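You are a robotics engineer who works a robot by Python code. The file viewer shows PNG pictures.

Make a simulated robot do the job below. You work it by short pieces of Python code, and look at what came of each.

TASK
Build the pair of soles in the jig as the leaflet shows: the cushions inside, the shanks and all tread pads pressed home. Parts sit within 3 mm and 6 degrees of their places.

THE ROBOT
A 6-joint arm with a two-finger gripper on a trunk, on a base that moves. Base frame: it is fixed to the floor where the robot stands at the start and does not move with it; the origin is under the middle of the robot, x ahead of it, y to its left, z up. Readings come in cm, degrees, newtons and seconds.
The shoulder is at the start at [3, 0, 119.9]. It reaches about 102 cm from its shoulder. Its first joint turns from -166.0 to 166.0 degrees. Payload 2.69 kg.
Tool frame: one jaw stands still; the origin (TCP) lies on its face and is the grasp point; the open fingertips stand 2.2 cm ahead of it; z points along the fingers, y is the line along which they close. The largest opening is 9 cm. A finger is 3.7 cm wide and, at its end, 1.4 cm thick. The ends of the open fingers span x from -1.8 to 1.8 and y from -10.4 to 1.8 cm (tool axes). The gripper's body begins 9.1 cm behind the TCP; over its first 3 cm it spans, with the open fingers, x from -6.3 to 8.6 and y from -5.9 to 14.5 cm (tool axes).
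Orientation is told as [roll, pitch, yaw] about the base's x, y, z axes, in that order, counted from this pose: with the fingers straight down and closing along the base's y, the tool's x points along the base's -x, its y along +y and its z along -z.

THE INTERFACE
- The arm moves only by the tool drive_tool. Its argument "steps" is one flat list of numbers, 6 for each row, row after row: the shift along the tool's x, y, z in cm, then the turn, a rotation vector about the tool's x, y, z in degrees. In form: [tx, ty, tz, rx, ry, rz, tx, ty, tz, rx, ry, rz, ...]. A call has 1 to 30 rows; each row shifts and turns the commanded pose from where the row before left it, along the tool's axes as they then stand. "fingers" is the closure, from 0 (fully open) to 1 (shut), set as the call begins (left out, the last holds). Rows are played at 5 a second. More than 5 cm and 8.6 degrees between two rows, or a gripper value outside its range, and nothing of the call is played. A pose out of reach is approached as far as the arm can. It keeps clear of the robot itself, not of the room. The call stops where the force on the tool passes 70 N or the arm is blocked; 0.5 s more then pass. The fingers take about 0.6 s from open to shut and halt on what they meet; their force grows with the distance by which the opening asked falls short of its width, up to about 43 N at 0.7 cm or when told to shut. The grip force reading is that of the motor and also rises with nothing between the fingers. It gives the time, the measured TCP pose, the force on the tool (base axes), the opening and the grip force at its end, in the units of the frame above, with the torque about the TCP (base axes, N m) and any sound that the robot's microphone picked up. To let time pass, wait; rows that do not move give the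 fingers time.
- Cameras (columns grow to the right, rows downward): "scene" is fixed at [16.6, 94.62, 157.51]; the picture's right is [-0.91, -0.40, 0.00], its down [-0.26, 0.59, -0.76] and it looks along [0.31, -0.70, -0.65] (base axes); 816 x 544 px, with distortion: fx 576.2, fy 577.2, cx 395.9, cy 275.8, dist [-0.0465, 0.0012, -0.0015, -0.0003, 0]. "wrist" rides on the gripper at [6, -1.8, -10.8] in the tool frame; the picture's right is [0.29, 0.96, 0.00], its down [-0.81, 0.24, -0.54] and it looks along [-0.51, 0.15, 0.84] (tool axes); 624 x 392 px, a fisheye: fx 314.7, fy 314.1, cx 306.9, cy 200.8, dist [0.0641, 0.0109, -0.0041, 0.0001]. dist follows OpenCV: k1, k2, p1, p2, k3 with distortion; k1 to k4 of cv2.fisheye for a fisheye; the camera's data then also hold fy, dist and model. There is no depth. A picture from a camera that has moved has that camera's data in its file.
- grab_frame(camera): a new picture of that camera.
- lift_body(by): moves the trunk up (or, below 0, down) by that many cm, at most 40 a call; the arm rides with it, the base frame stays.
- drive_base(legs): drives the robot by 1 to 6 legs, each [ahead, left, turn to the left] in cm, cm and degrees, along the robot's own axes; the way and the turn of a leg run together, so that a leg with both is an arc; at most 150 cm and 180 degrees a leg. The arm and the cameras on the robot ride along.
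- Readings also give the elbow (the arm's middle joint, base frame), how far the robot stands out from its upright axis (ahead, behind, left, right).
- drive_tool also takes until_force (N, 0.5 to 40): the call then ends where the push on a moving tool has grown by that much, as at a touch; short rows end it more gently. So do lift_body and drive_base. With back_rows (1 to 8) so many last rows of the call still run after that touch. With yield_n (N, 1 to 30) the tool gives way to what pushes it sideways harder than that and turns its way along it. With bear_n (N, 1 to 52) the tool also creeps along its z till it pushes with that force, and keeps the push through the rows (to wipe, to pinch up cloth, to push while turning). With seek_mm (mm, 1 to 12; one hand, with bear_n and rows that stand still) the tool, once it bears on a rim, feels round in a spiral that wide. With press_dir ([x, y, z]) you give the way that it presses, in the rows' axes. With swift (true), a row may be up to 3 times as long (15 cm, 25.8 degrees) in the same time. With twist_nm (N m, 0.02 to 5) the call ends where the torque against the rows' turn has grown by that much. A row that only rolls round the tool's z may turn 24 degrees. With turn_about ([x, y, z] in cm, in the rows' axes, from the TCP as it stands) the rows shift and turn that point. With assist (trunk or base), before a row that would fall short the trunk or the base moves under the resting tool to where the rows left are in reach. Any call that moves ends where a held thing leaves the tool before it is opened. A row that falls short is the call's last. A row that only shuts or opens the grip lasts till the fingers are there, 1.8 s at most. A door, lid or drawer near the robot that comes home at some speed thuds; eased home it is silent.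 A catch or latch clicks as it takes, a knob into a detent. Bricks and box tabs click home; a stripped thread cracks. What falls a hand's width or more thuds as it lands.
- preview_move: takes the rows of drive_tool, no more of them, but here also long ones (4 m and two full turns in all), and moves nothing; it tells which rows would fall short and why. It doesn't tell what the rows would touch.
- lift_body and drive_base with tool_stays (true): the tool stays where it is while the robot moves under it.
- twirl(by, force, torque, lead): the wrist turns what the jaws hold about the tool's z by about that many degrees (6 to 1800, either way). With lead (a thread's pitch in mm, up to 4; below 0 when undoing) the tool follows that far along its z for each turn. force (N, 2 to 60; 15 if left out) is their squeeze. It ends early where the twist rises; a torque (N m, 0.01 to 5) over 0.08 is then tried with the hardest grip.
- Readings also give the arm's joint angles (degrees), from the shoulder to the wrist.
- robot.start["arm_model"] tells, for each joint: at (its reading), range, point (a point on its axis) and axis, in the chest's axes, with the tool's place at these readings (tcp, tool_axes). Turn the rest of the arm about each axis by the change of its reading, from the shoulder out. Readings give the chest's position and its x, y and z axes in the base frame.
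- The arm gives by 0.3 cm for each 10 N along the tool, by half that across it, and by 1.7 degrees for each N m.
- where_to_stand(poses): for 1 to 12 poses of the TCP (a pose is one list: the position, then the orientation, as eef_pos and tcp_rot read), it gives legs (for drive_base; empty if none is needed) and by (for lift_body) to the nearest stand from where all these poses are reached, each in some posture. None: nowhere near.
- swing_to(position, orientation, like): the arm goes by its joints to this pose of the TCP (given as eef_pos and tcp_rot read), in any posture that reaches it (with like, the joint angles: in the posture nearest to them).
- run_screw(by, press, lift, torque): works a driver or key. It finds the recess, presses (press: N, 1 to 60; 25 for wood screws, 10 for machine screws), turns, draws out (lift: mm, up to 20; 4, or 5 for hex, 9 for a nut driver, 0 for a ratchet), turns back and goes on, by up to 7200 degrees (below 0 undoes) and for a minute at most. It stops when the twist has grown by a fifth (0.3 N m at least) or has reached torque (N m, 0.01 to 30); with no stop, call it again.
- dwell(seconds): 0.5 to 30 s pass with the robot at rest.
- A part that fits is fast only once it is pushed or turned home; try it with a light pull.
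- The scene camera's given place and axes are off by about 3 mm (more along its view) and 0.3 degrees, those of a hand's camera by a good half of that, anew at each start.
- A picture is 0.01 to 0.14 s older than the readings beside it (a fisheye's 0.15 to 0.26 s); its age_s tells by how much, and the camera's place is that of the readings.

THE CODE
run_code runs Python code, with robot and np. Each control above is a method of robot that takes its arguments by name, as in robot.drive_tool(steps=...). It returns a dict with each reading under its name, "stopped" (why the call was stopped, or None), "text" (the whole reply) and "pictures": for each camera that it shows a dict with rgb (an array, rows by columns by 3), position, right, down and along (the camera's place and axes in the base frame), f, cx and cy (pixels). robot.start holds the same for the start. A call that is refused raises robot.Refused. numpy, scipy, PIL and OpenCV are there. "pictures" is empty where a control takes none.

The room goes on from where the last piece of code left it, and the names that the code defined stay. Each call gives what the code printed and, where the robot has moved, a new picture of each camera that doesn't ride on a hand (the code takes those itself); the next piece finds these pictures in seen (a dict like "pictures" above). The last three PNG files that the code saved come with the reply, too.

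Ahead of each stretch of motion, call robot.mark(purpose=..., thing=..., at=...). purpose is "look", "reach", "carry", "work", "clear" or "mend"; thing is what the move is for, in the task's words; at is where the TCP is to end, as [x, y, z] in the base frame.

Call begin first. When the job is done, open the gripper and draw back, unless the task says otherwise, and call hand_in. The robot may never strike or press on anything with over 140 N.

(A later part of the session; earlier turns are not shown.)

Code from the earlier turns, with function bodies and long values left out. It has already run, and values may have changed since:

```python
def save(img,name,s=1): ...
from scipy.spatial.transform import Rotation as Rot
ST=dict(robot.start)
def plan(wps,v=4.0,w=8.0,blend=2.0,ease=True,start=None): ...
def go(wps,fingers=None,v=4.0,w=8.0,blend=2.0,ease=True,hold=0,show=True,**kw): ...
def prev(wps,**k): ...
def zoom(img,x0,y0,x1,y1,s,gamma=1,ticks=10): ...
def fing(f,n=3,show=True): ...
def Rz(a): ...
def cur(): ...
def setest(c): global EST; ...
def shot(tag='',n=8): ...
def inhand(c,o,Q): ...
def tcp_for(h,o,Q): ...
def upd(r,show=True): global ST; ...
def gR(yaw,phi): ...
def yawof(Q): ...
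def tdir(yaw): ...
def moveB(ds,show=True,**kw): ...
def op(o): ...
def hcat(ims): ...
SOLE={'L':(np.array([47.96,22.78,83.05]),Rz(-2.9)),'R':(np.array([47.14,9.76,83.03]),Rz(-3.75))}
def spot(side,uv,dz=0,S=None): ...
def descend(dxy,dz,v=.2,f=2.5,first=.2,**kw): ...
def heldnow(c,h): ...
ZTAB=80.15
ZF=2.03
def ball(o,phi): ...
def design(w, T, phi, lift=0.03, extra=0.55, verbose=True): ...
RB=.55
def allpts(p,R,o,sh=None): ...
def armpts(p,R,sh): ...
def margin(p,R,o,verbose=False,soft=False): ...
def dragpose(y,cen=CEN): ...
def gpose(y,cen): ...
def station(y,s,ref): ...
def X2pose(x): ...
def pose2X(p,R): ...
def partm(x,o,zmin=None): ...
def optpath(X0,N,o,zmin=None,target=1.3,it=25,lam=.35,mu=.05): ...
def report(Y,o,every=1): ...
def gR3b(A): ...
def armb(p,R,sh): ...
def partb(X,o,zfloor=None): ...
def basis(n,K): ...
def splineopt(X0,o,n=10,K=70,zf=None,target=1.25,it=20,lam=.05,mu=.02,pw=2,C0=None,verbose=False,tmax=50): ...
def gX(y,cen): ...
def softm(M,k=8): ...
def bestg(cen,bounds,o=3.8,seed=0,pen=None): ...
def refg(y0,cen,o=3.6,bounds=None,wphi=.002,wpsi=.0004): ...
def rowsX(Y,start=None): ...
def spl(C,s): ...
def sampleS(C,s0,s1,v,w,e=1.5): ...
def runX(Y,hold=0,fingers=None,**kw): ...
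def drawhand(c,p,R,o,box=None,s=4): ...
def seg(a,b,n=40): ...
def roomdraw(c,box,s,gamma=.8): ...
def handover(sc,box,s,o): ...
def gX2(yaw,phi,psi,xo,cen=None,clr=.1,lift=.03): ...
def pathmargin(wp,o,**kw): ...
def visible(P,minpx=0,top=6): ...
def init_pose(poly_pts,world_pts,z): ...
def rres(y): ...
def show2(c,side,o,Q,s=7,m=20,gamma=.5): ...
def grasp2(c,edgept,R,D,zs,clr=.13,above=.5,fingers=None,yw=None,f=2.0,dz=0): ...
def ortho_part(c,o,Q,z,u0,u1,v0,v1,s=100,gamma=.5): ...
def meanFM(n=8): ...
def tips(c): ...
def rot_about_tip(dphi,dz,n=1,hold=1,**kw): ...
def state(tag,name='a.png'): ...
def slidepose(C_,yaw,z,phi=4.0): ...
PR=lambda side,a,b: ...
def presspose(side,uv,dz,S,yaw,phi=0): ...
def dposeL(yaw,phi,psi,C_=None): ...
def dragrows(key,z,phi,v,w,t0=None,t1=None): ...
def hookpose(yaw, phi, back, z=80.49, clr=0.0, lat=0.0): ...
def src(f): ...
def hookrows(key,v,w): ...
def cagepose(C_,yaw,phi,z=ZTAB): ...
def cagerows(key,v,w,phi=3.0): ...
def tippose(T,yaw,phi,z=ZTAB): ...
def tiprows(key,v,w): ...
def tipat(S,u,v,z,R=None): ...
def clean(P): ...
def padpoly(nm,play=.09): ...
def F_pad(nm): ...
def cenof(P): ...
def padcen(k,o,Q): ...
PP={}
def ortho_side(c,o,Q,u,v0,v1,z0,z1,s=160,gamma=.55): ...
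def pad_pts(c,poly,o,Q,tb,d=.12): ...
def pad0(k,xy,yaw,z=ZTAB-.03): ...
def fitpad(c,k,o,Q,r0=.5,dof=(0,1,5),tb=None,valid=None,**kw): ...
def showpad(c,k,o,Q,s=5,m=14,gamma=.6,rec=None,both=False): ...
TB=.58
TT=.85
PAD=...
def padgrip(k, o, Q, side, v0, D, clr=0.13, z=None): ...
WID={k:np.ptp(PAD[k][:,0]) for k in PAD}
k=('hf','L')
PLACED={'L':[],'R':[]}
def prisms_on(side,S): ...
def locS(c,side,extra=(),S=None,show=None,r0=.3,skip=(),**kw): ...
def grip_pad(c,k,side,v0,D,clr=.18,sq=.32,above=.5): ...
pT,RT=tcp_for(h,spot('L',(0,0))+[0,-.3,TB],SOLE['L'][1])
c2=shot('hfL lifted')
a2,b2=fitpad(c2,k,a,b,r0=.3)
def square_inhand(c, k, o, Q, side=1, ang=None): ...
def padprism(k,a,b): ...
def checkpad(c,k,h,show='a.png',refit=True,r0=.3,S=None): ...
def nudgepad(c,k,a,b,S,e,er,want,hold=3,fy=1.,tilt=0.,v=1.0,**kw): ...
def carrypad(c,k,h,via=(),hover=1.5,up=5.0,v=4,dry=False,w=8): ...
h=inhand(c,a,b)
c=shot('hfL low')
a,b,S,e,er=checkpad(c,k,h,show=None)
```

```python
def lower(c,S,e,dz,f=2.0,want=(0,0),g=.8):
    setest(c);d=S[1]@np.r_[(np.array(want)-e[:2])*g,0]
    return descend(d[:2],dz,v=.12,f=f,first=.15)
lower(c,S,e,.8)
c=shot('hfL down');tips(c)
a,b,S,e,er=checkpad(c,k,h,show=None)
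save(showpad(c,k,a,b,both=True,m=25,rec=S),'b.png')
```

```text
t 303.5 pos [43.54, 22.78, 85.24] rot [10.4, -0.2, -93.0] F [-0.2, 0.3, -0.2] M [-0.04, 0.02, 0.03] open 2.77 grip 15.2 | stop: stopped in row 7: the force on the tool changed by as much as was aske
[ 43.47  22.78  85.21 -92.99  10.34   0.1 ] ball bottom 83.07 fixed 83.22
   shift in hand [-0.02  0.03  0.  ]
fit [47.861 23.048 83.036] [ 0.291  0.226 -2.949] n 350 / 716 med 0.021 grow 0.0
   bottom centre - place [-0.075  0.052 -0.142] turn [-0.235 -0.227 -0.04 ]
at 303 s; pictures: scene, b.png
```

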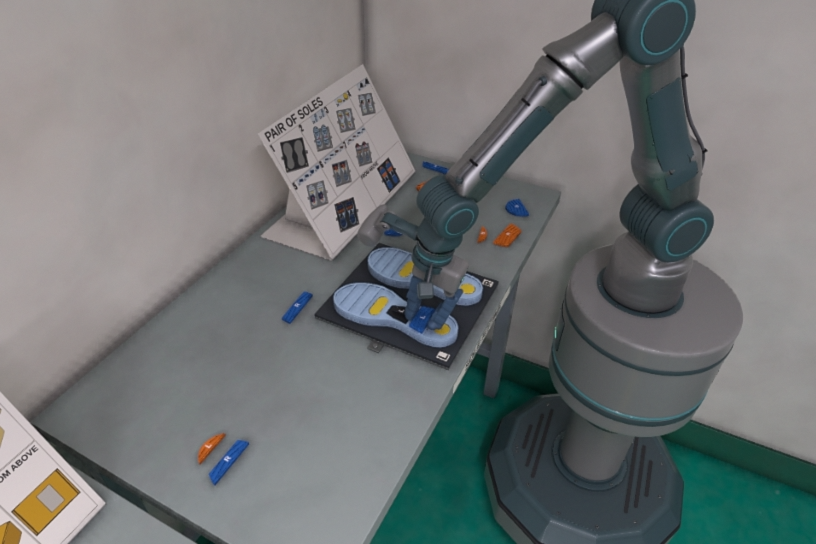

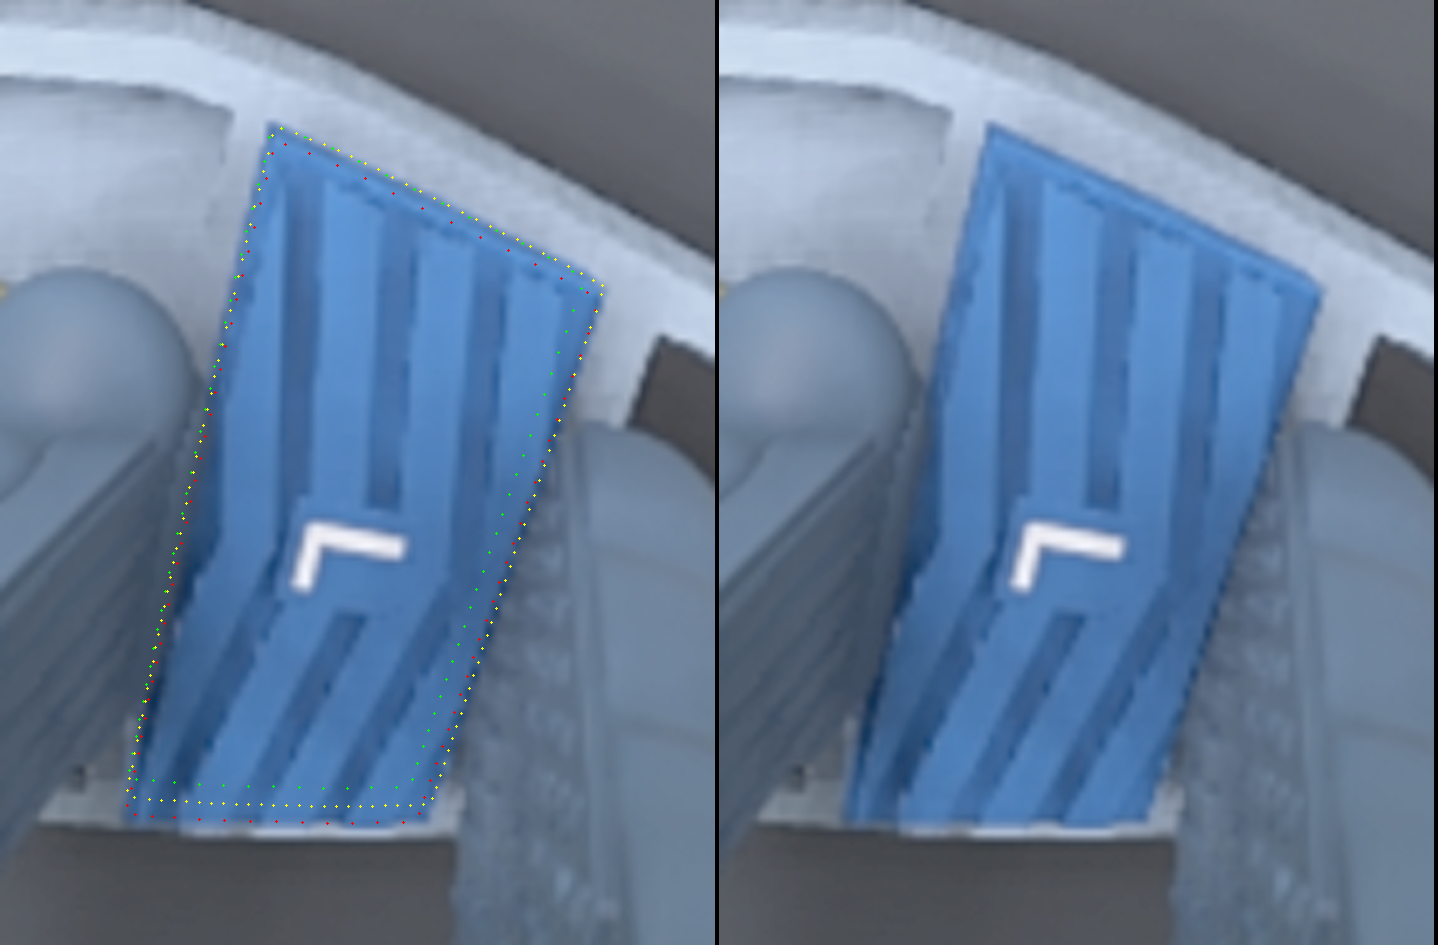

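```python
setest(c);d=S[1]@[.07,-.05,-.03]
r=moveB([d,(0,0,0),(0,0,0),(0,0,0)])
c=shot('hfL down2');tips(c)
a,b,S,e,er=checkpad(c,k,h,show=None)
if np.abs(e[:2]).max()<.07:
    r=fing(op(3.25),4)
    c=shot('hfL released');tips(c)
    o,Q=S[0]+S[1][:,2]*(TB-.3),S[1]
    o2,Q2=fitpad(c,k,o,Q,r0=.2);ce=np.r_[cenof(PAD[k]),0];print(S[1].T@(o2+Q2@ce-o-Q@ce),yawof(Q.T@Q2))
    save(showpad(c,k,o,Q,both=True,m=25,rec=S),'b.png')
```

```text
t 304.3 pos [43.55, 22.76, 85.24] rot [10.4, -0.1, -92.9] F [-1.7, 1.9, 0.9] M [0.01, 0.01, 0.07] open 2.77 grip 15.5 | stop: 
    ['mean force: [-1.21, 1.14, 0.77]']
[ 43.49  22.76  85.21 -92.9   10.35   0.02] ball bottom 83.07 fixed 83.22
   shift in hand [-0.02  0.03 -0.  ]
fit [47.87  23.038 83.032] [ 0.306  0.208 -2.887] n 347 / 716 med 0.022 grow 0.0
   bottom centre - place [-0.068  0.048 -0.135] turn [-0.165 -0.212 -0.016]
t 305.5 pos [43.58, 22.59, 85.21] rot [10.2, 0.0, -93.1] F [-0.9, 0.4, 2.1] M [0.02, -0.02, 0.01] open 3.23 grip 0.0 | stop: 
    ['mean force: [-1.2, 0.72, 1.61]']
[ 43.56  22.63  85.19 -93.09  10.23  -0.04] ball bottom 82.92 fixed 83.2
fit [42.32  22.827 83.329] [ 0.306  0.208 -2.993] n 111 / 145 med 0.018 grow 0.0
[ 0.004 -0.112  0.   ] -0.10556922270143558
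at 306 s; pictures: scene, b.png
```

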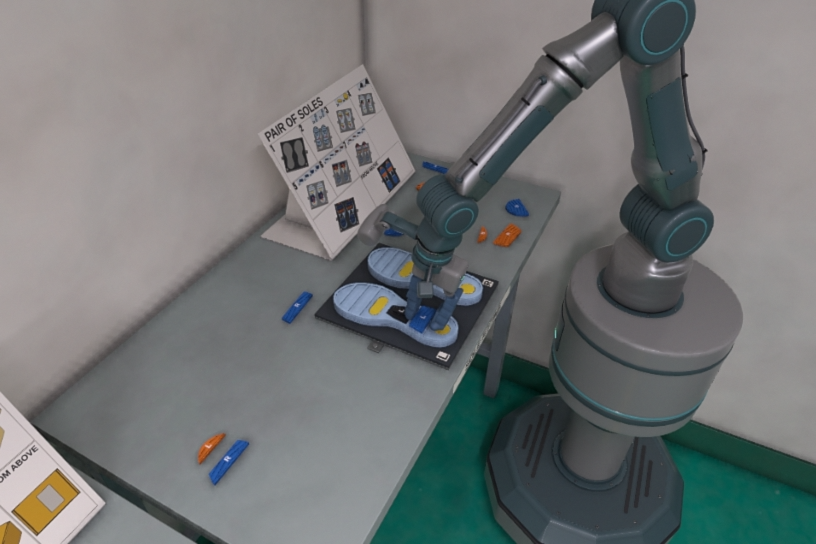

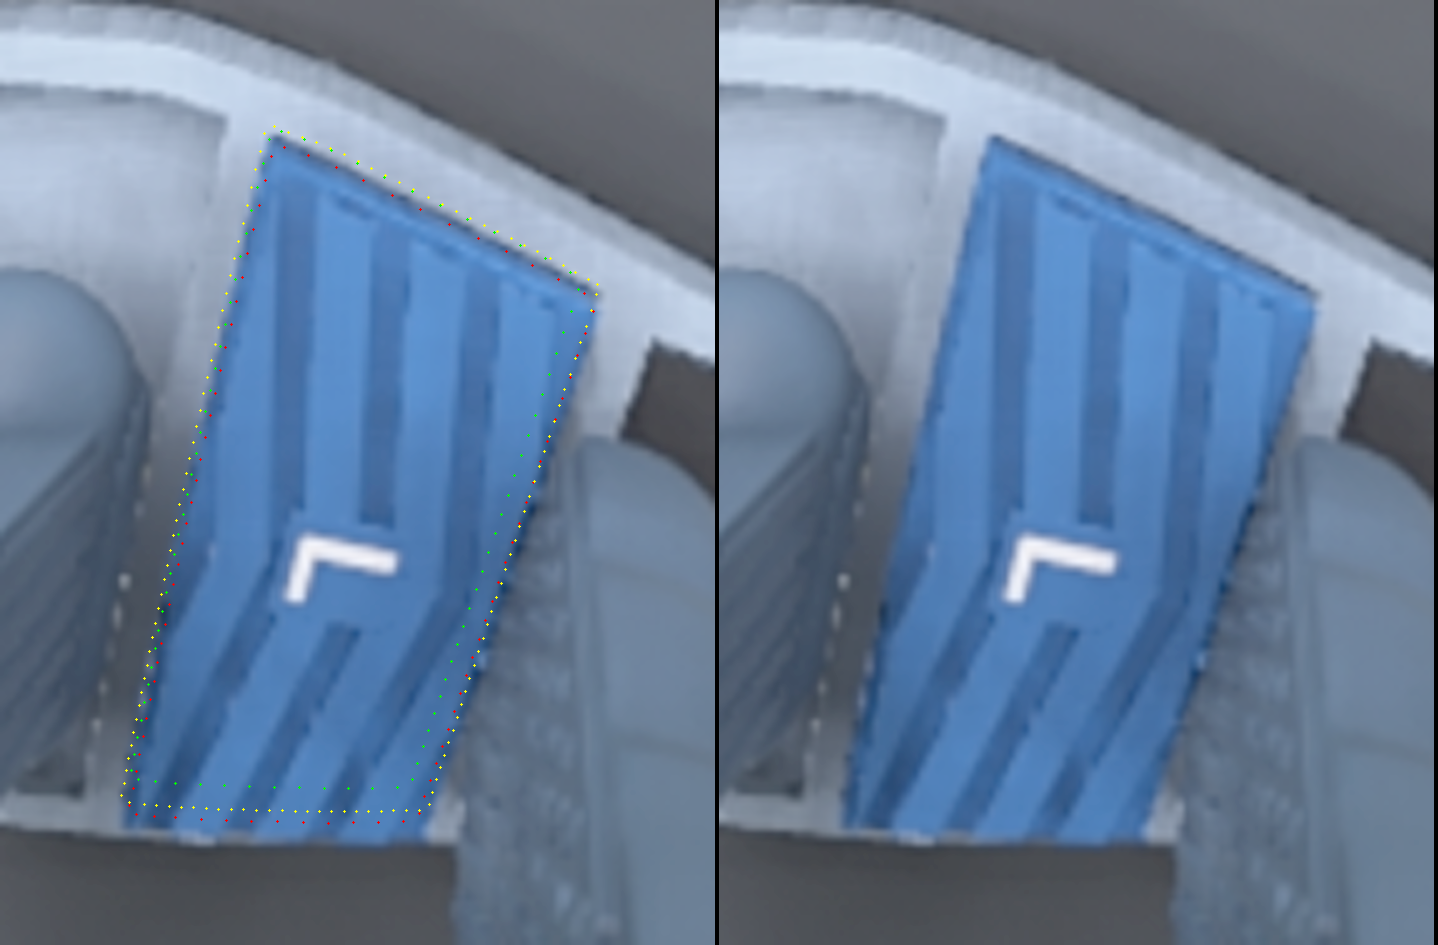

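```python
def presspad(c,k,S,phi=None,dv=0.,force=20,top=TT-.15,fingers=None,clear=.45,du=0.):
    setest(c);p,R=cur();X=pose2X(p,R);Rp=gR(X[3],X[4] if phi is None else phi);ce=cenof(PAD[k])
    tgt=S[0]+S[1]@[ce[0]+du,ce[1]+dv,top+clear]-Rp@[0,.05,ZF]
    robot.mark(purpose='work',thing='%s %s tread pad'%(k[1],NAME[k[0]]),at=[float(x) for x in (tgt-[0,0,clear+.15]).round(1)])
    zt=max(tgt[2]+.1,p[2]+.5)
    rows=plan([(np.r_[p[:2],zt],R),(np.r_[tgt[:2],zt],Rp),(tgt,Rp)],v=1.0,w=5,blend=.25)
    kw={} if fingers is None else dict(fingers=float(fingers))
    r=upd(robot.drive_tool(steps=[float(x) for x in rows.ravel()],**kw))
    r=upd(robot.drive_tool(steps=[0.]*(6*7),bear_n=force,press_dir=[float(x) for x in Rp.T@[0,0,-1]]))
    c=shot('%s%s pressed'%k);print('   tip in sole frame',(S[1].T@(c['p']+c['R']@[0,0,ZF]-S[0])).round(2),'SNAP' if 'snap' in r['text'] else 'no snap')
    return c,'snap' in r['text']
NAME=dict(hf='heel-front',heel='heel',ball='ball',s1='first strip',s2='second strip',toe='toe')
c,ok=presspad(c,k,S)
S=locS(c,'L',padprism(k,S[0]+[0,0,TB-.3],S[1]),S=S)
o,Q=S[0]+S[1][:,2]*(TB-.3),S[1]
save(showpad(c,k,o,Q,both=True,m=25,rec=S),'b.png')
```

```text
t 306.8 pos [41.97, 23.09, 86.24] rot [10.2, -0.1, -93.1] F [0.4, 0.0, 0.0] M [-0.01, 0.0, -0.01] open 3.23 grip 0.1 | stop: 
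t 308.4 pos [41.95, 23.04, 85.48] rot [10.7, 0.1, -93.1] F [-0.6, -1.6, 19.4] M [-0.03, -0.07, -0.04] open 3.23 grip 0.1 | stop: 
    ['mean force: [0.83, -1.23, 14.67]', 'heard: snap']
   tip in sole frame [-5.53 -0.32  0.46] SNAP
fit [47.85  23.073 83.031] [ 0.33   0.202 -2.936] n 388 / 716 med 0.02 grow 0.0
at 308 s; pictures: scene, b.png
```

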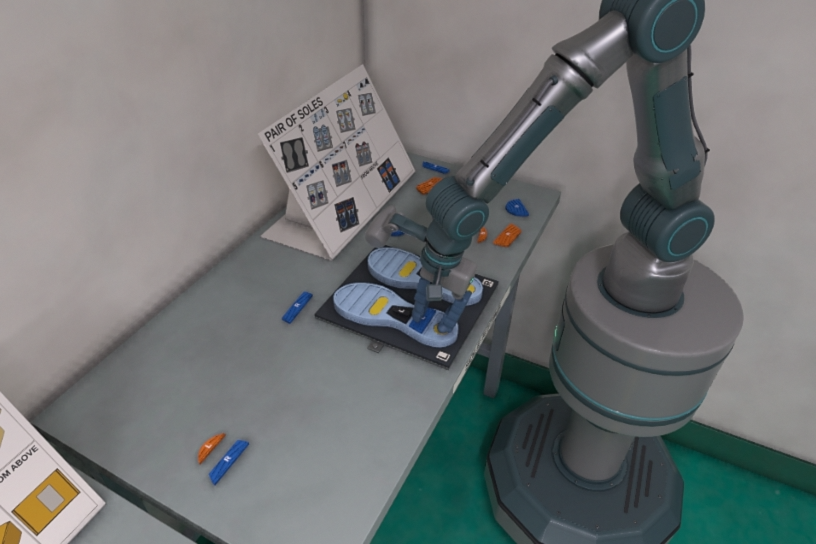

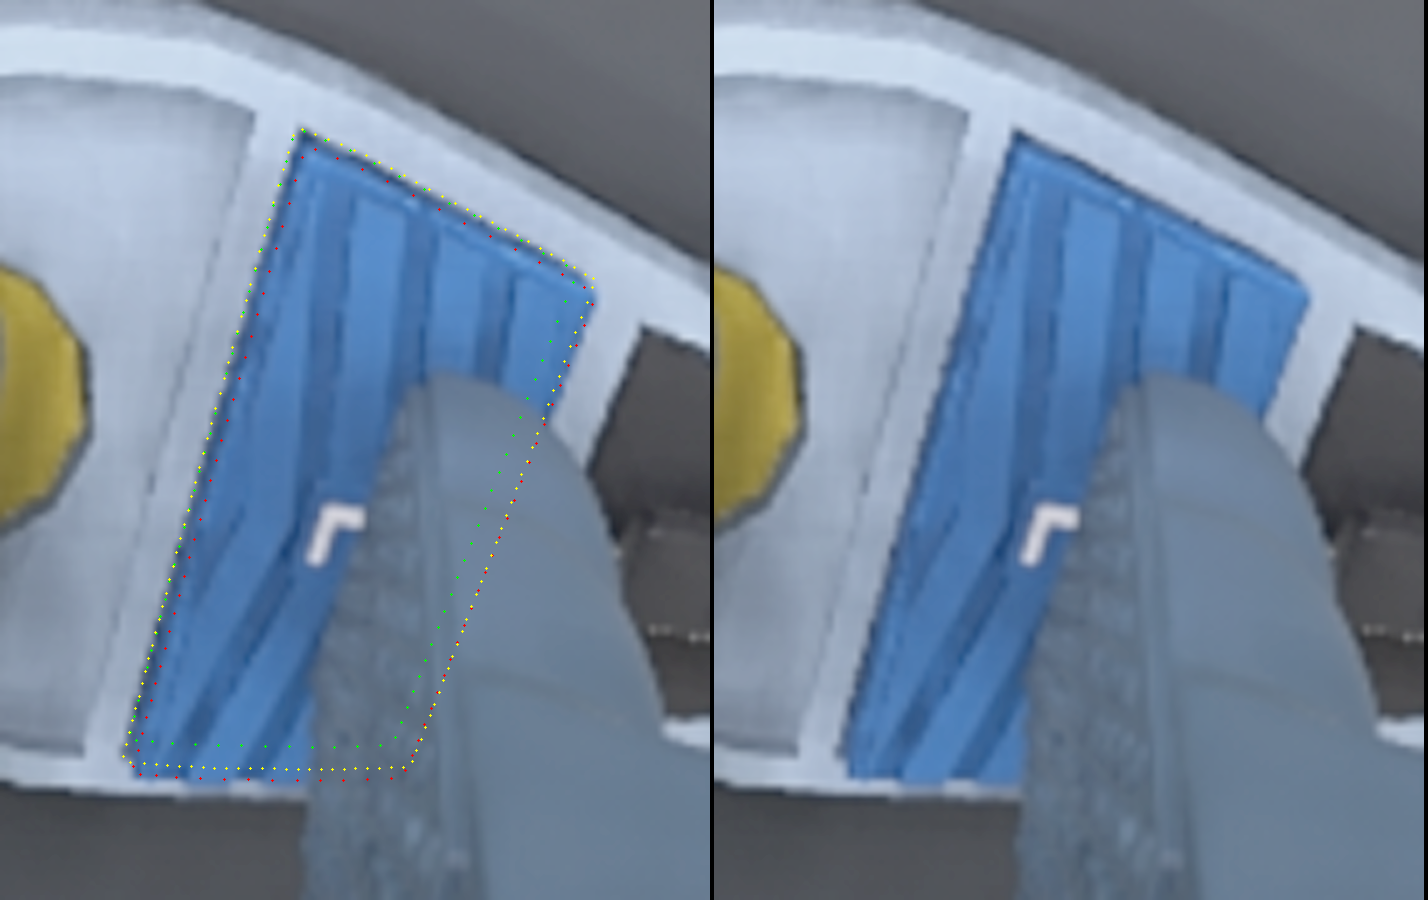

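```python
PLACED['L'].append('hf')
k=('hf','R');D=design(WID[k],TT,7,extra=.75)
pg,Rg,yw=padgrip(k,*PP[k],1,2.6,D,clr=.25);print(pg,yw);margin(pg,Rg,D['pre'],True)
robot.mark(purpose='reach',thing='R heel-front tread pad',at=[float(x) for x in pg.round(1)])
p0,R0_=cur()
wp=[(p0+[0,0,3.0],R0_),(pg+[0,7,5.0],Rg),(pg+[0,.3,2.2],Rg)];prev(wp,v=4.5);print(pathmargin(wp,D['pre'],v=4.5))
go(wp,fingers=op(D['pre']),v=4.5,blend=2,hold=4)
c=shot('hfR hover');tips(c)
o,Q=fitpad(c,k,*PP[k]);print(padcen(k,o,Q)-padcen(k,*PP[k]));PP[k]=(o,Q)
save(zoom(c['rgb'],0,0,624,392,2,.6,0),'w.png');save(showpad(c,k,o,Q,both=True),'a.png')
```

```text
{'w': 2.87, 'T': 0.85, 'phi': 7.0, 'o': 2.87, 'pre': 3.62, 'H': 2.04, 'Hpre': 2.15, 'hf': 0.15, 'tip': 0.03, 'ballb': 0.06}
[ 46.255 -33.686  82.302] -6.985765254038483
leaflet 16.8 (fixed), back 34.2 (block), right 1.0 (house), strut 15.5 (mov), table 8.9 (body) reach 51.3
15 every row is in reach
[9.  9.  9.  9.  9.  9.  9.  9.  9.  9.  9.  9.  6.4 2.7 1.3]
t 313.1 pos [46.2, -33.44, 83.75] rot [7.0, 0.4, -7.2] F [-0.2, -1.3, -0.4] M [0.03, 0.02, 0.02] open 3.63 grip 0.1 | stop: 
    ['mean force: [-0.27, -0.15, -0.15]']
[ 46.14 -33.4   83.82  -7.24   6.97  -0.39] ball bottom 81.67 fixed 81.81
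fit [ 48.628 -35.218  80.7  ] [ 0.     0.    82.358] n 145 / 145 med 0.03 grow 0.0
[0.361 0.328 0.   ]
at 313 s; pictures: scene, w.png, a.png
```

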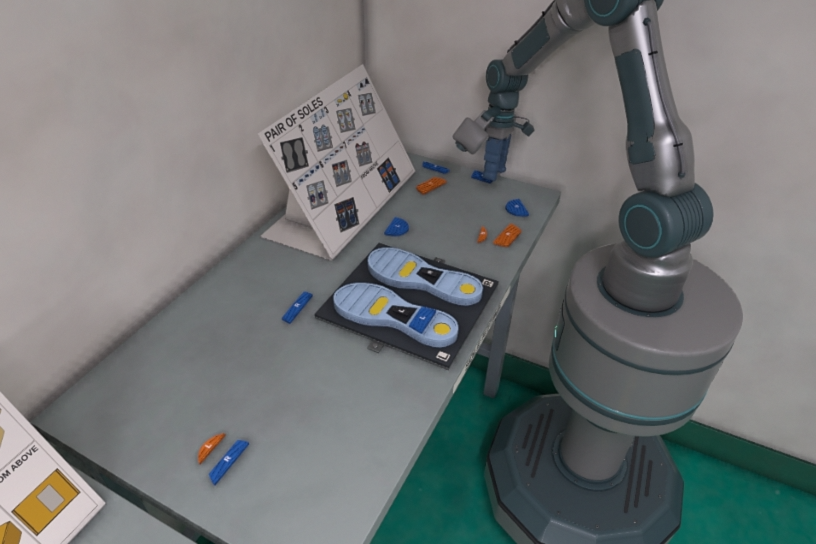

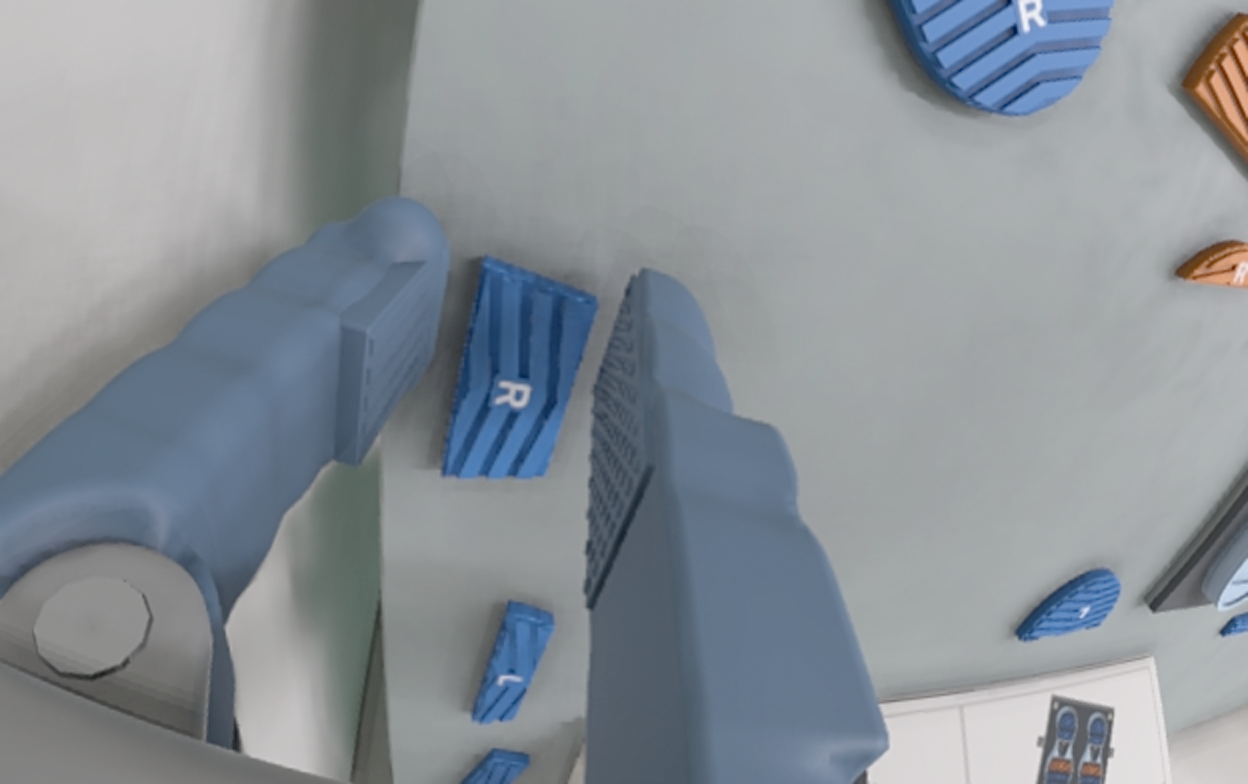

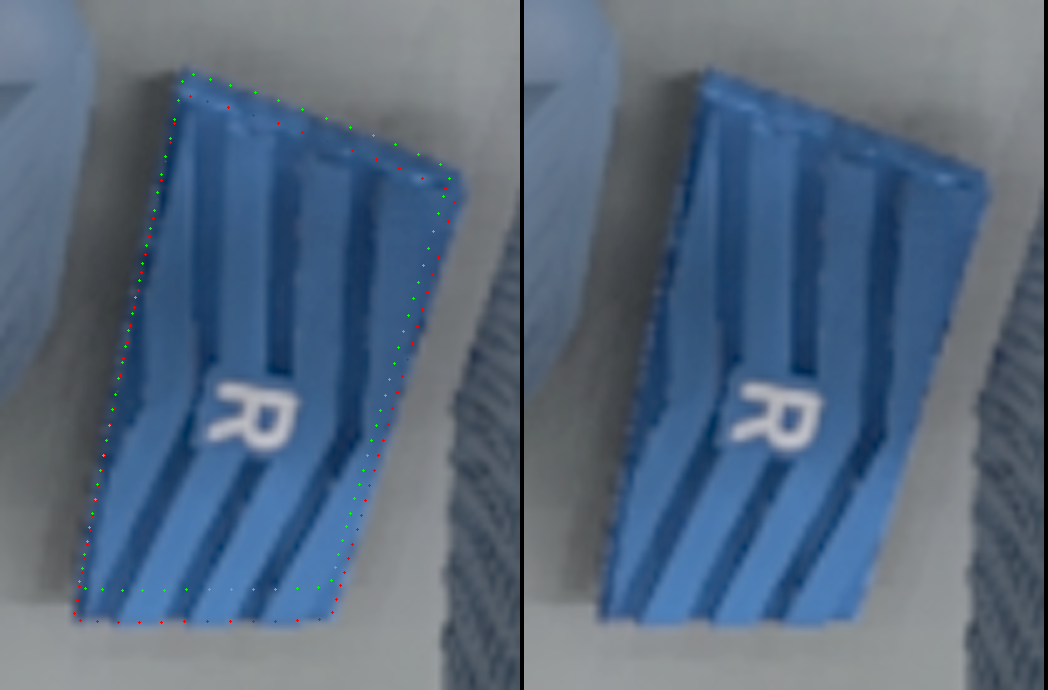

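```python
def close2(D,sq=.36,mid=.12):
    s=D['Hpre']-D['H']
    moveB([(0,0,-s-.07),(0,0,0),(0,0,0)],fingers=op(D['o']+mid))
    return fing(op(D['o']-sq),3)
zt=grip_pad(c,k,1,2.6,D,clr=.22)
if abs(zt-ZTAB)<.25:
    r=close2(D)
    c=shot('hfR grip');tips(c);o,Q=PP[k]
    o,Q=fitpad(c,k,np.r_[(o+tdir(yw)*.2)[:2],zt+TB],Q,r0=.3);o,Q=square_inhand(c,k,o,Q);h=inhand(c,o,Q);print(h[0])
    save(showpad(c,k,o,Q,both=True,m=25),'a.png')
```

```text
t 315.5 pos [46.76, -33.52, 82.35] rot [7.0, -0.1, -7.1] F [1.0, 0.1, 1.0] M [-0.06, 0.0, -0.01] open 3.63 grip 0.0 | stop: stopped in row 9: the force on the tool changed by as much as was aske
   touch at 80.2
t 316.2 pos [46.57, -33.36, 82.24] rot [7.0, 0.0, -7.1] F [-1.1, 0.7, 2.1] M [-0.04, 0.02, -0.03] open 3.04 grip 0.2 | stop: 
    ['mean force: [0.0, -0.49, 1.06]']
t 317.2 pos [46.6, -33.38, 82.24] rot [6.9, 0.1, -7.2] F [0.6, -0.9, 2.2] M [0.0, -0.02, 0.0] open 2.78 grip 16.6 | stop: 
    ['mean force: [-0.39, 0.12, 1.16]']
[ 46.59 -33.36  82.16  -7.23   6.88  -0.11] ball bottom 80.21 fixed 80.14
fit [ 48.52  -34.963  80.778] [ 0.     0.    83.609] n 82 / 145 med 0.021 grow -0.0
fit [ 48.53  -34.934  80.778] [ 0.    0.   82.77] n 80 / 145 med 0.018 grow -0.0
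[-2.498  4.023  1.872]
at 317 s; pictures: scene, a.png
```

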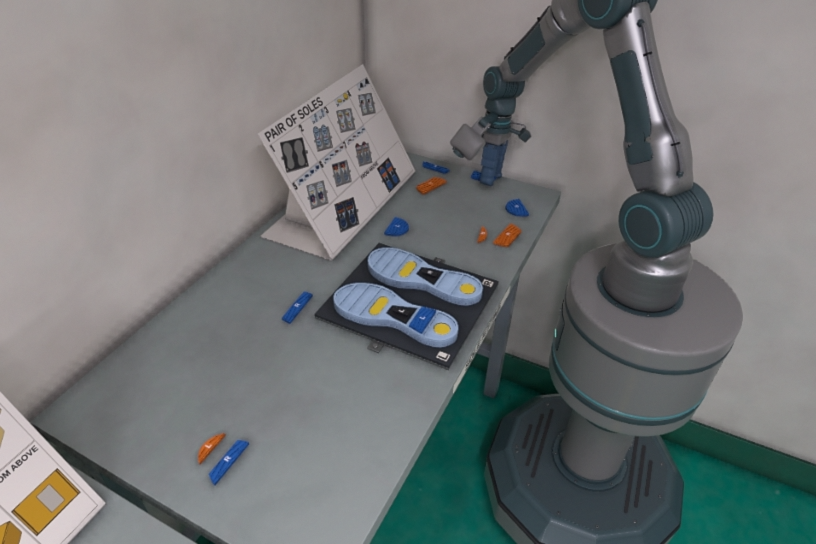

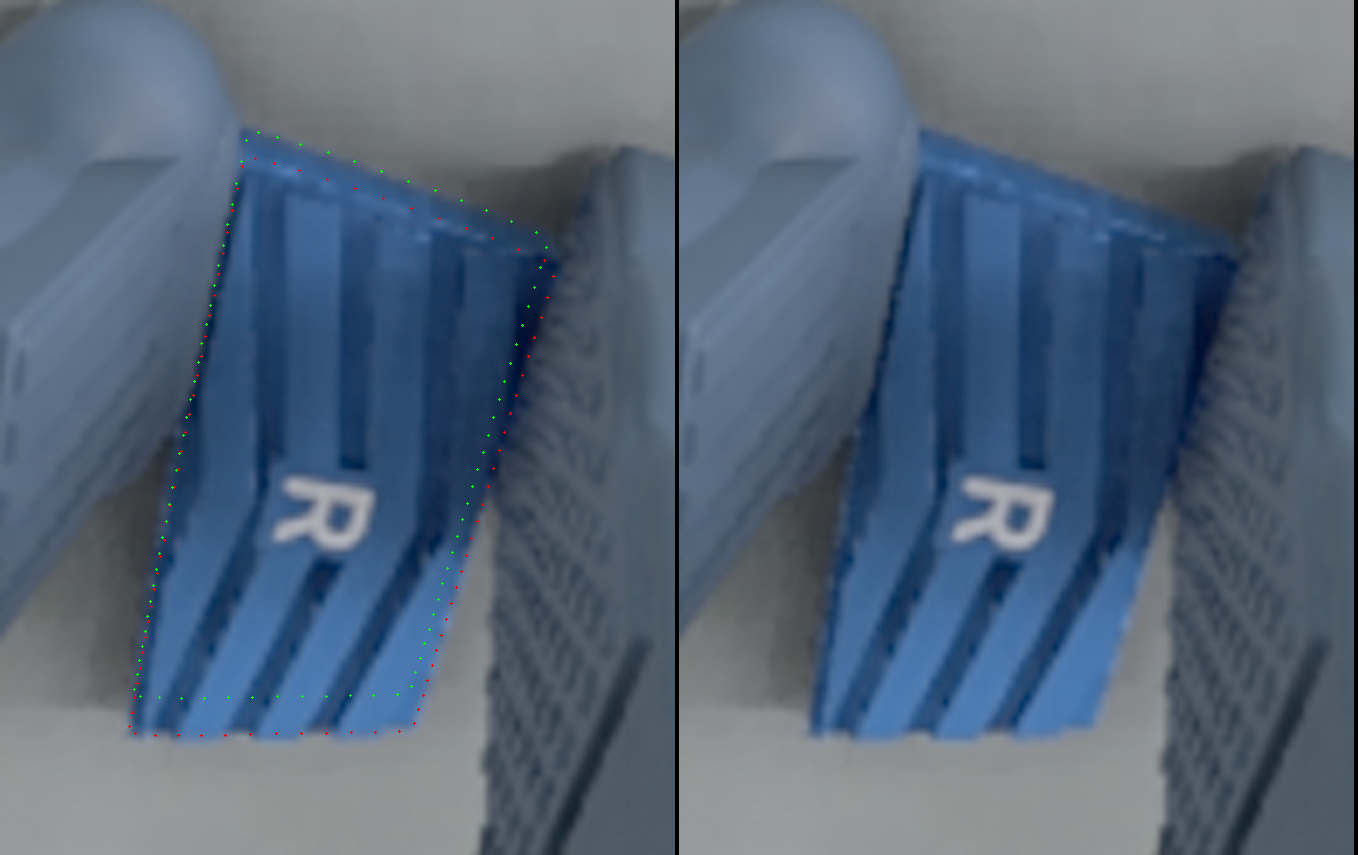

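```python
def lowz(c):
    X=pose2X(c['p'],c['R']);return min(X[2]-ball(ST['opening'],X[4])[1]-RB,X[2]-ZF*np.cos(np.radians(X[4])))
o,Q=square_inhand(c,k,np.r_[o[:2],lowz(c)+TB],Q);h=inhand(c,o,Q);print(h[0])
pT,RT=tcp_for(h,SOLE['R'][0]+[0,0,TB],SOLE['R'][1])
robot.mark(purpose='carry',thing='R heel-front tread pad',at=[float(x) for x in pT.round(1)])
p0,R0_=cur()
carrypad(c,k,h,via=[(p0+[0,6,5.5],R0_)],up=3.0,hover=1.4)
c=shot('hfR over');tips(c)
a,b,S,e,er=checkpad(c,k,h,r0=.5)
save(showpad(c,k,a,b,both=True,m=25,rec=S),'b.png')
```

```text
fit [ 48.566 -34.93   80.723] [ 0.    0.   82.77] n 80 / 145 med 0.021 grow -0.0
[-2.534  4.025  1.927]
16 every row is in reach
[ 43.1  12.6  86.4 -93.8   6.9  -0.1] margins [1.4 2.7 6.2 9.  9.  9.  9.  9.  9.  9.  9.  9.  9.  9.  9.  9. ]
t 322.0 pos [43.36, 12.54, 86.11] rot [7.0, 0.2, -93.8] F [0.3, -1.0, 0.3] M [-0.01, 0.01, 0.02] open 2.78 grip 15.9 | stop: 
    ['mean force: [-0.29, 0.14, -0.35]']
[ 43.34  12.58  86.21 -93.83   6.98  -0.16] ball bottom 84.25 fixed 84.2
   shift in hand [ 0.01 -0.02  0.  ]
fit [47.118  9.752 82.955] [-0.154  0.159 -3.86 ] n 321 / 716 med 0.018 grow 0.0
   bottom centre - place [0.278 0.01  1.223] turn [ 0.211 -0.259  0.027]
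at 322 s; pictures: scene, a.png, b.png
```

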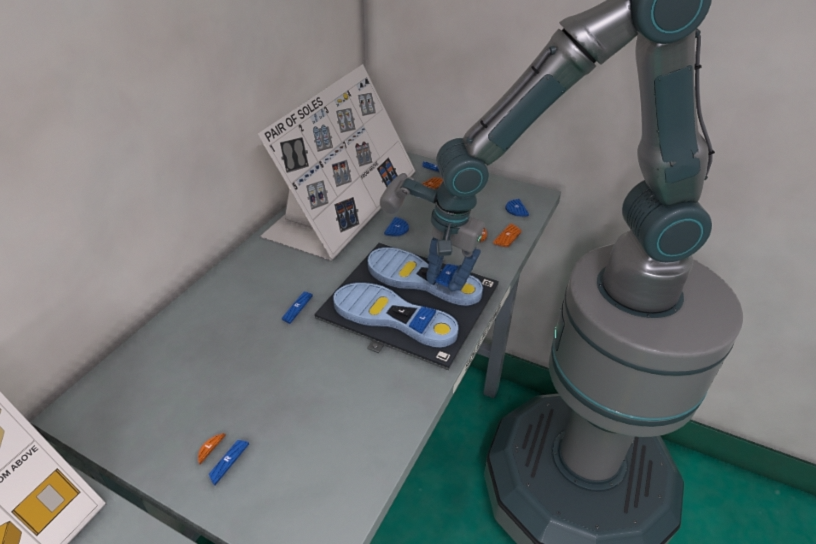

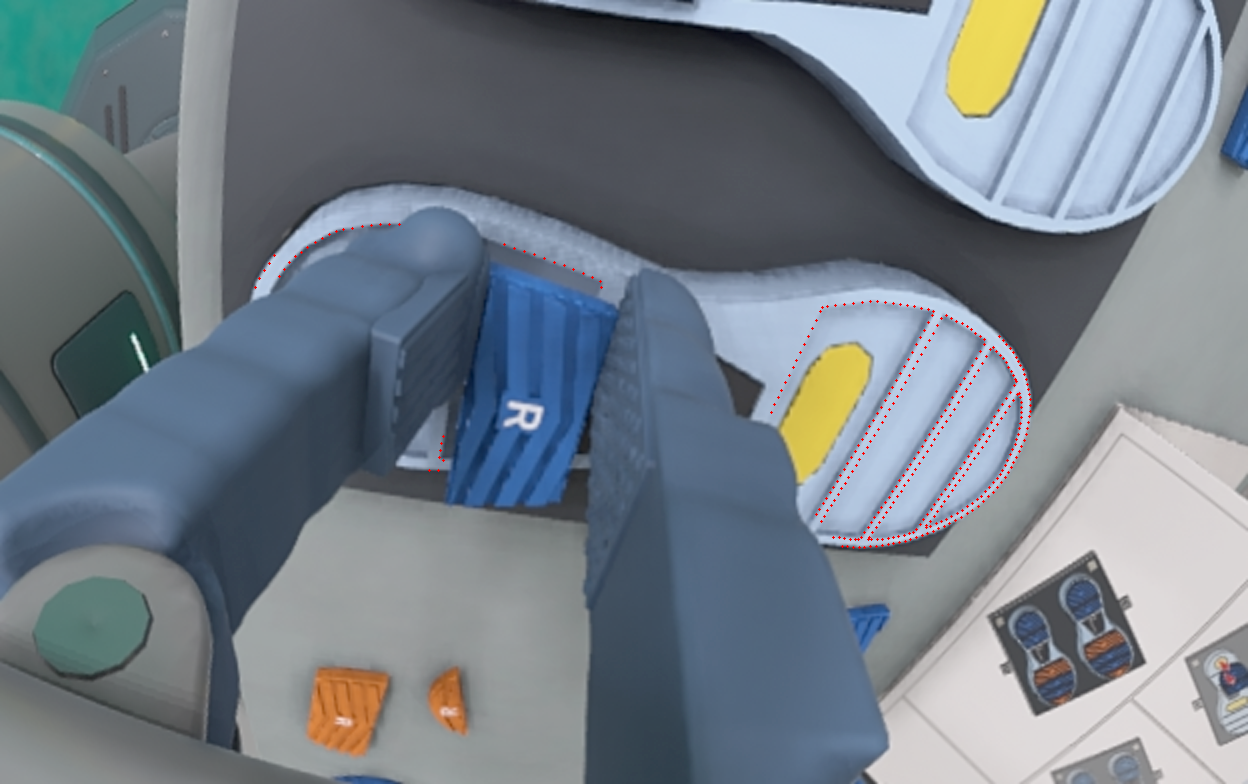

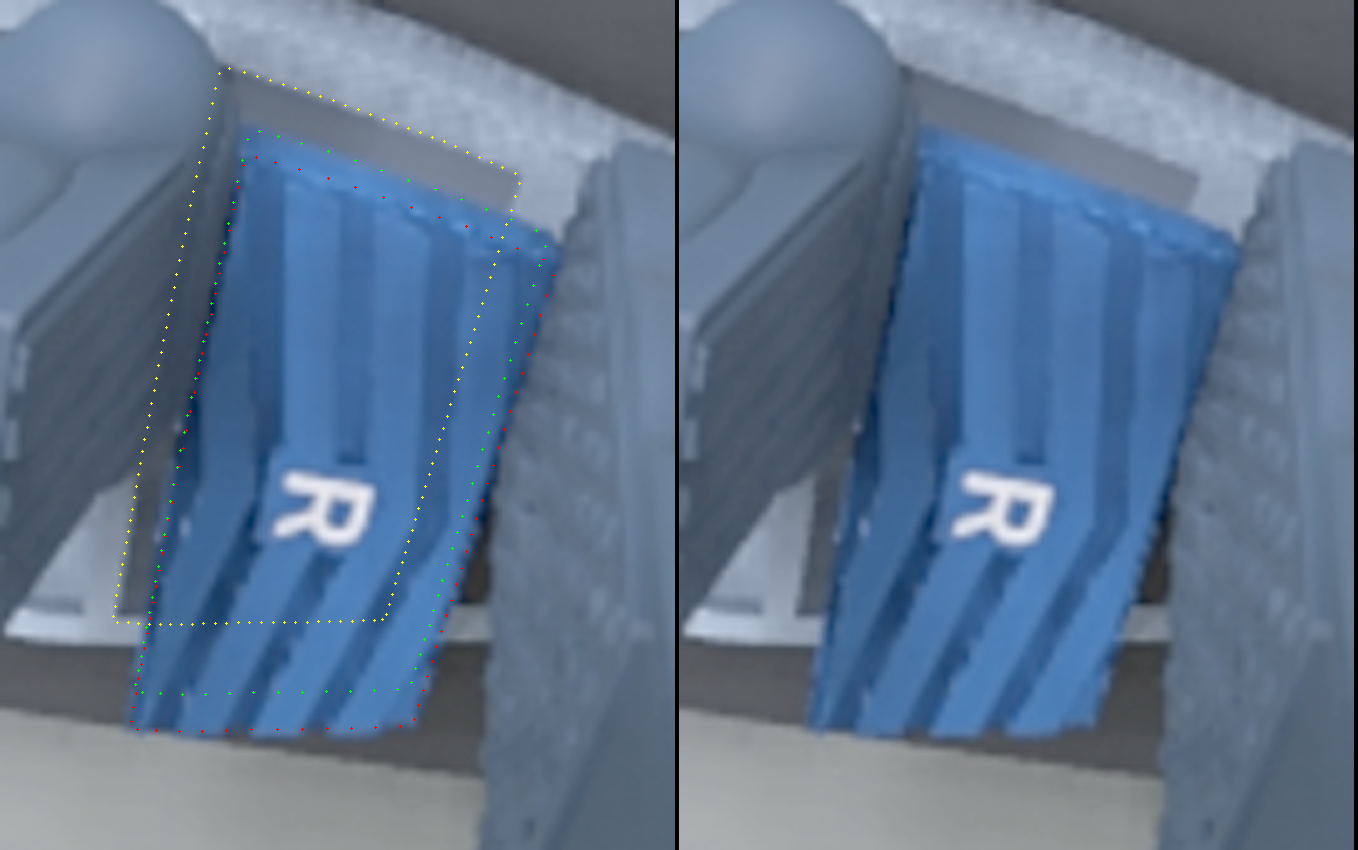

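```python
nudgepad(c,k,a,b,S,e,er,(0.03,0,.35))
c=shot('hfR low');tips(c)
a,b,S,e,er=checkpad(c,k,h,show=None)
save(showpad(c,k,a,b,both=True,m=25,rec=S),'b.png')
```

```text
t 322.9 pos [43.1, 12.47, 85.5] rot [7.0, 0.2, -93.8] F [-0.6, 0.0, -0.8] M [0.0, -0.02, -0.01] open 2.78 grip 16.2 | stop: 
    ['mean force: [-0.06, 0.23, -0.42]']
[ 43.08  12.48  85.45 -93.72   7.    -0.16] ball bottom 83.49 fixed 83.43
   shift in hand [ 0.   -0.02 -0.  ]
fit [47.053  9.793 83.001] [-0.043  0.149 -3.711] n 311 / 716 med 0.017 grow 0.0
   bottom centre - place [ 0.092 -0.128  0.413] turn [ 0.096 -0.27  -0.012]
at 323 s; pictures: scene, b.png
```

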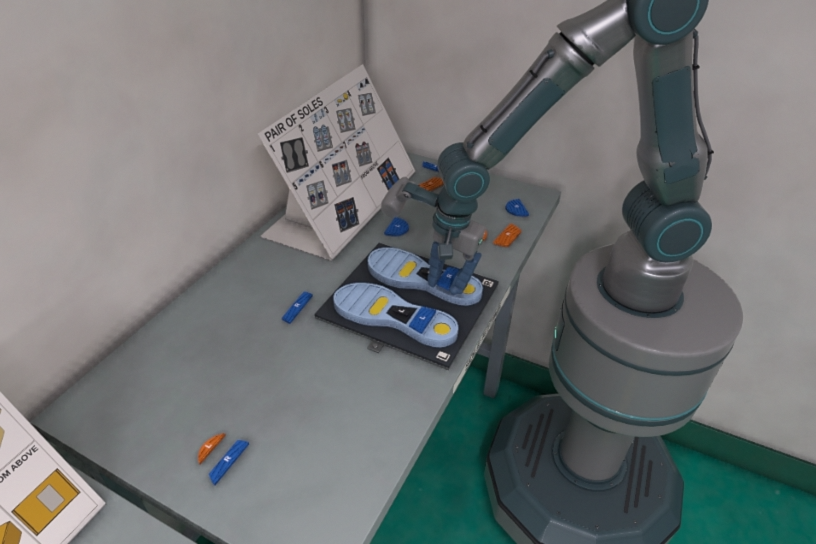

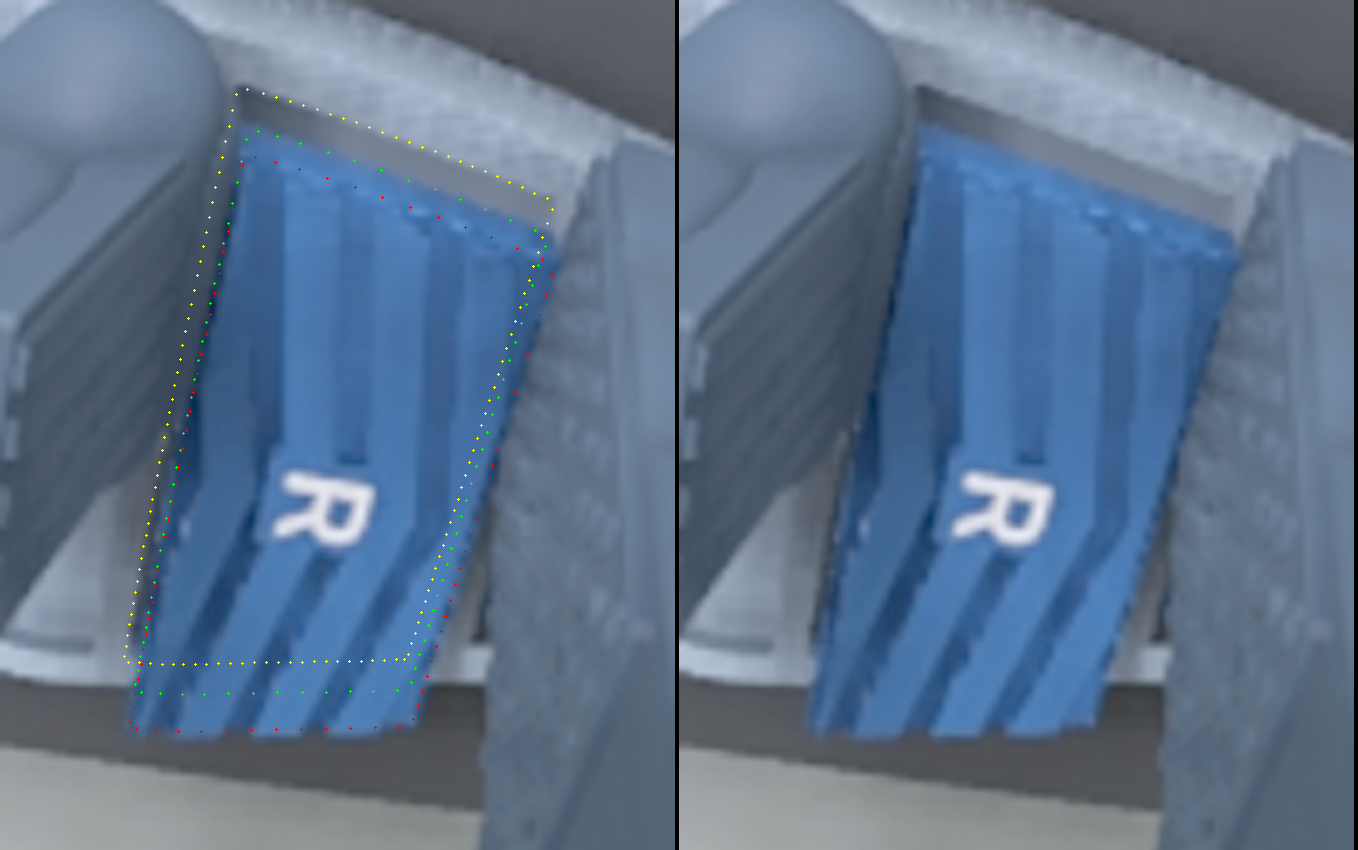

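```python
def release(c,k,S,opening,n=4):
    r=fing(op(opening),n)
    c=shot('%s%s released'%k)
    S=locS(c,k[1],padprism(k,S[0]+[0,0,TB-.15],S[1]),S=S,verbose=False)
    o,Q=S[0]+S[1][:,2]*(TB-.18),S[1];ce=np.r_[cenof(PAD[k]),0]
    o2,Q2=fitpad(c,k,o,Q,r0=.25,verbose=False);d=S[1].T@(o2+Q2@ce-o-Q@ce);print('   lies off by',d[:2].round(2),round(yawof(Q.T@Q2),1))
    save(showpad(c,k,o,Q,both=True,m=25,rec=S),'b.png');return c,S,d
e2=e*[.85,.8,1]
nudgepad(c,k,a,b,S,e2,er,(0,0,.1))
c=shot('hfR low2');tips(c)
a,b,S,e,er=checkpad(c,k,h,show=None)
save(showpad(c,k,a,b,both=True,m=25,rec=S),'a.png')
if np.abs(e[:2]).max()<.065: c,S,d=release(c,k,S,3.2)
```

```text
t 323.8 pos [43.05, 12.65, 85.09] rot [7.0, 0.2, -93.8] F [-0.1, -0.6, 0.0] M [0.02, 0.0, -0.03] open 2.78 grip 16.1 | stop: 
    ['mean force: [-0.16, -0.28, -0.61]']
[ 43.02  12.68  85.13 -93.85   6.97  -0.16] ball bottom 83.17 fixed 83.12
   shift in hand [-0.01 -0.   -0.  ]
fit [47.081  9.823 82.948] [-0.068  0.033 -3.791] n 292 / 716 med 0.017 grow 0.0
   bottom centre - place [-0.024  0.052  0.16 ] turn [ 0.125 -0.122 -0.056]
t 325.0 pos [43.05, 12.69, 85.07] rot [7.0, -0.1, -94.3] F [-1.0, -0.3, 0.3] M [0.03, -0.03, 0.01] open 3.18 grip 0.1 | stop: 
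    ['mean force: [0.29, 0.15, 0.29]']
   lies off by [-0.04 -0.03] -0.2
at 325 s; pictures: scene, a.png, b.png
```

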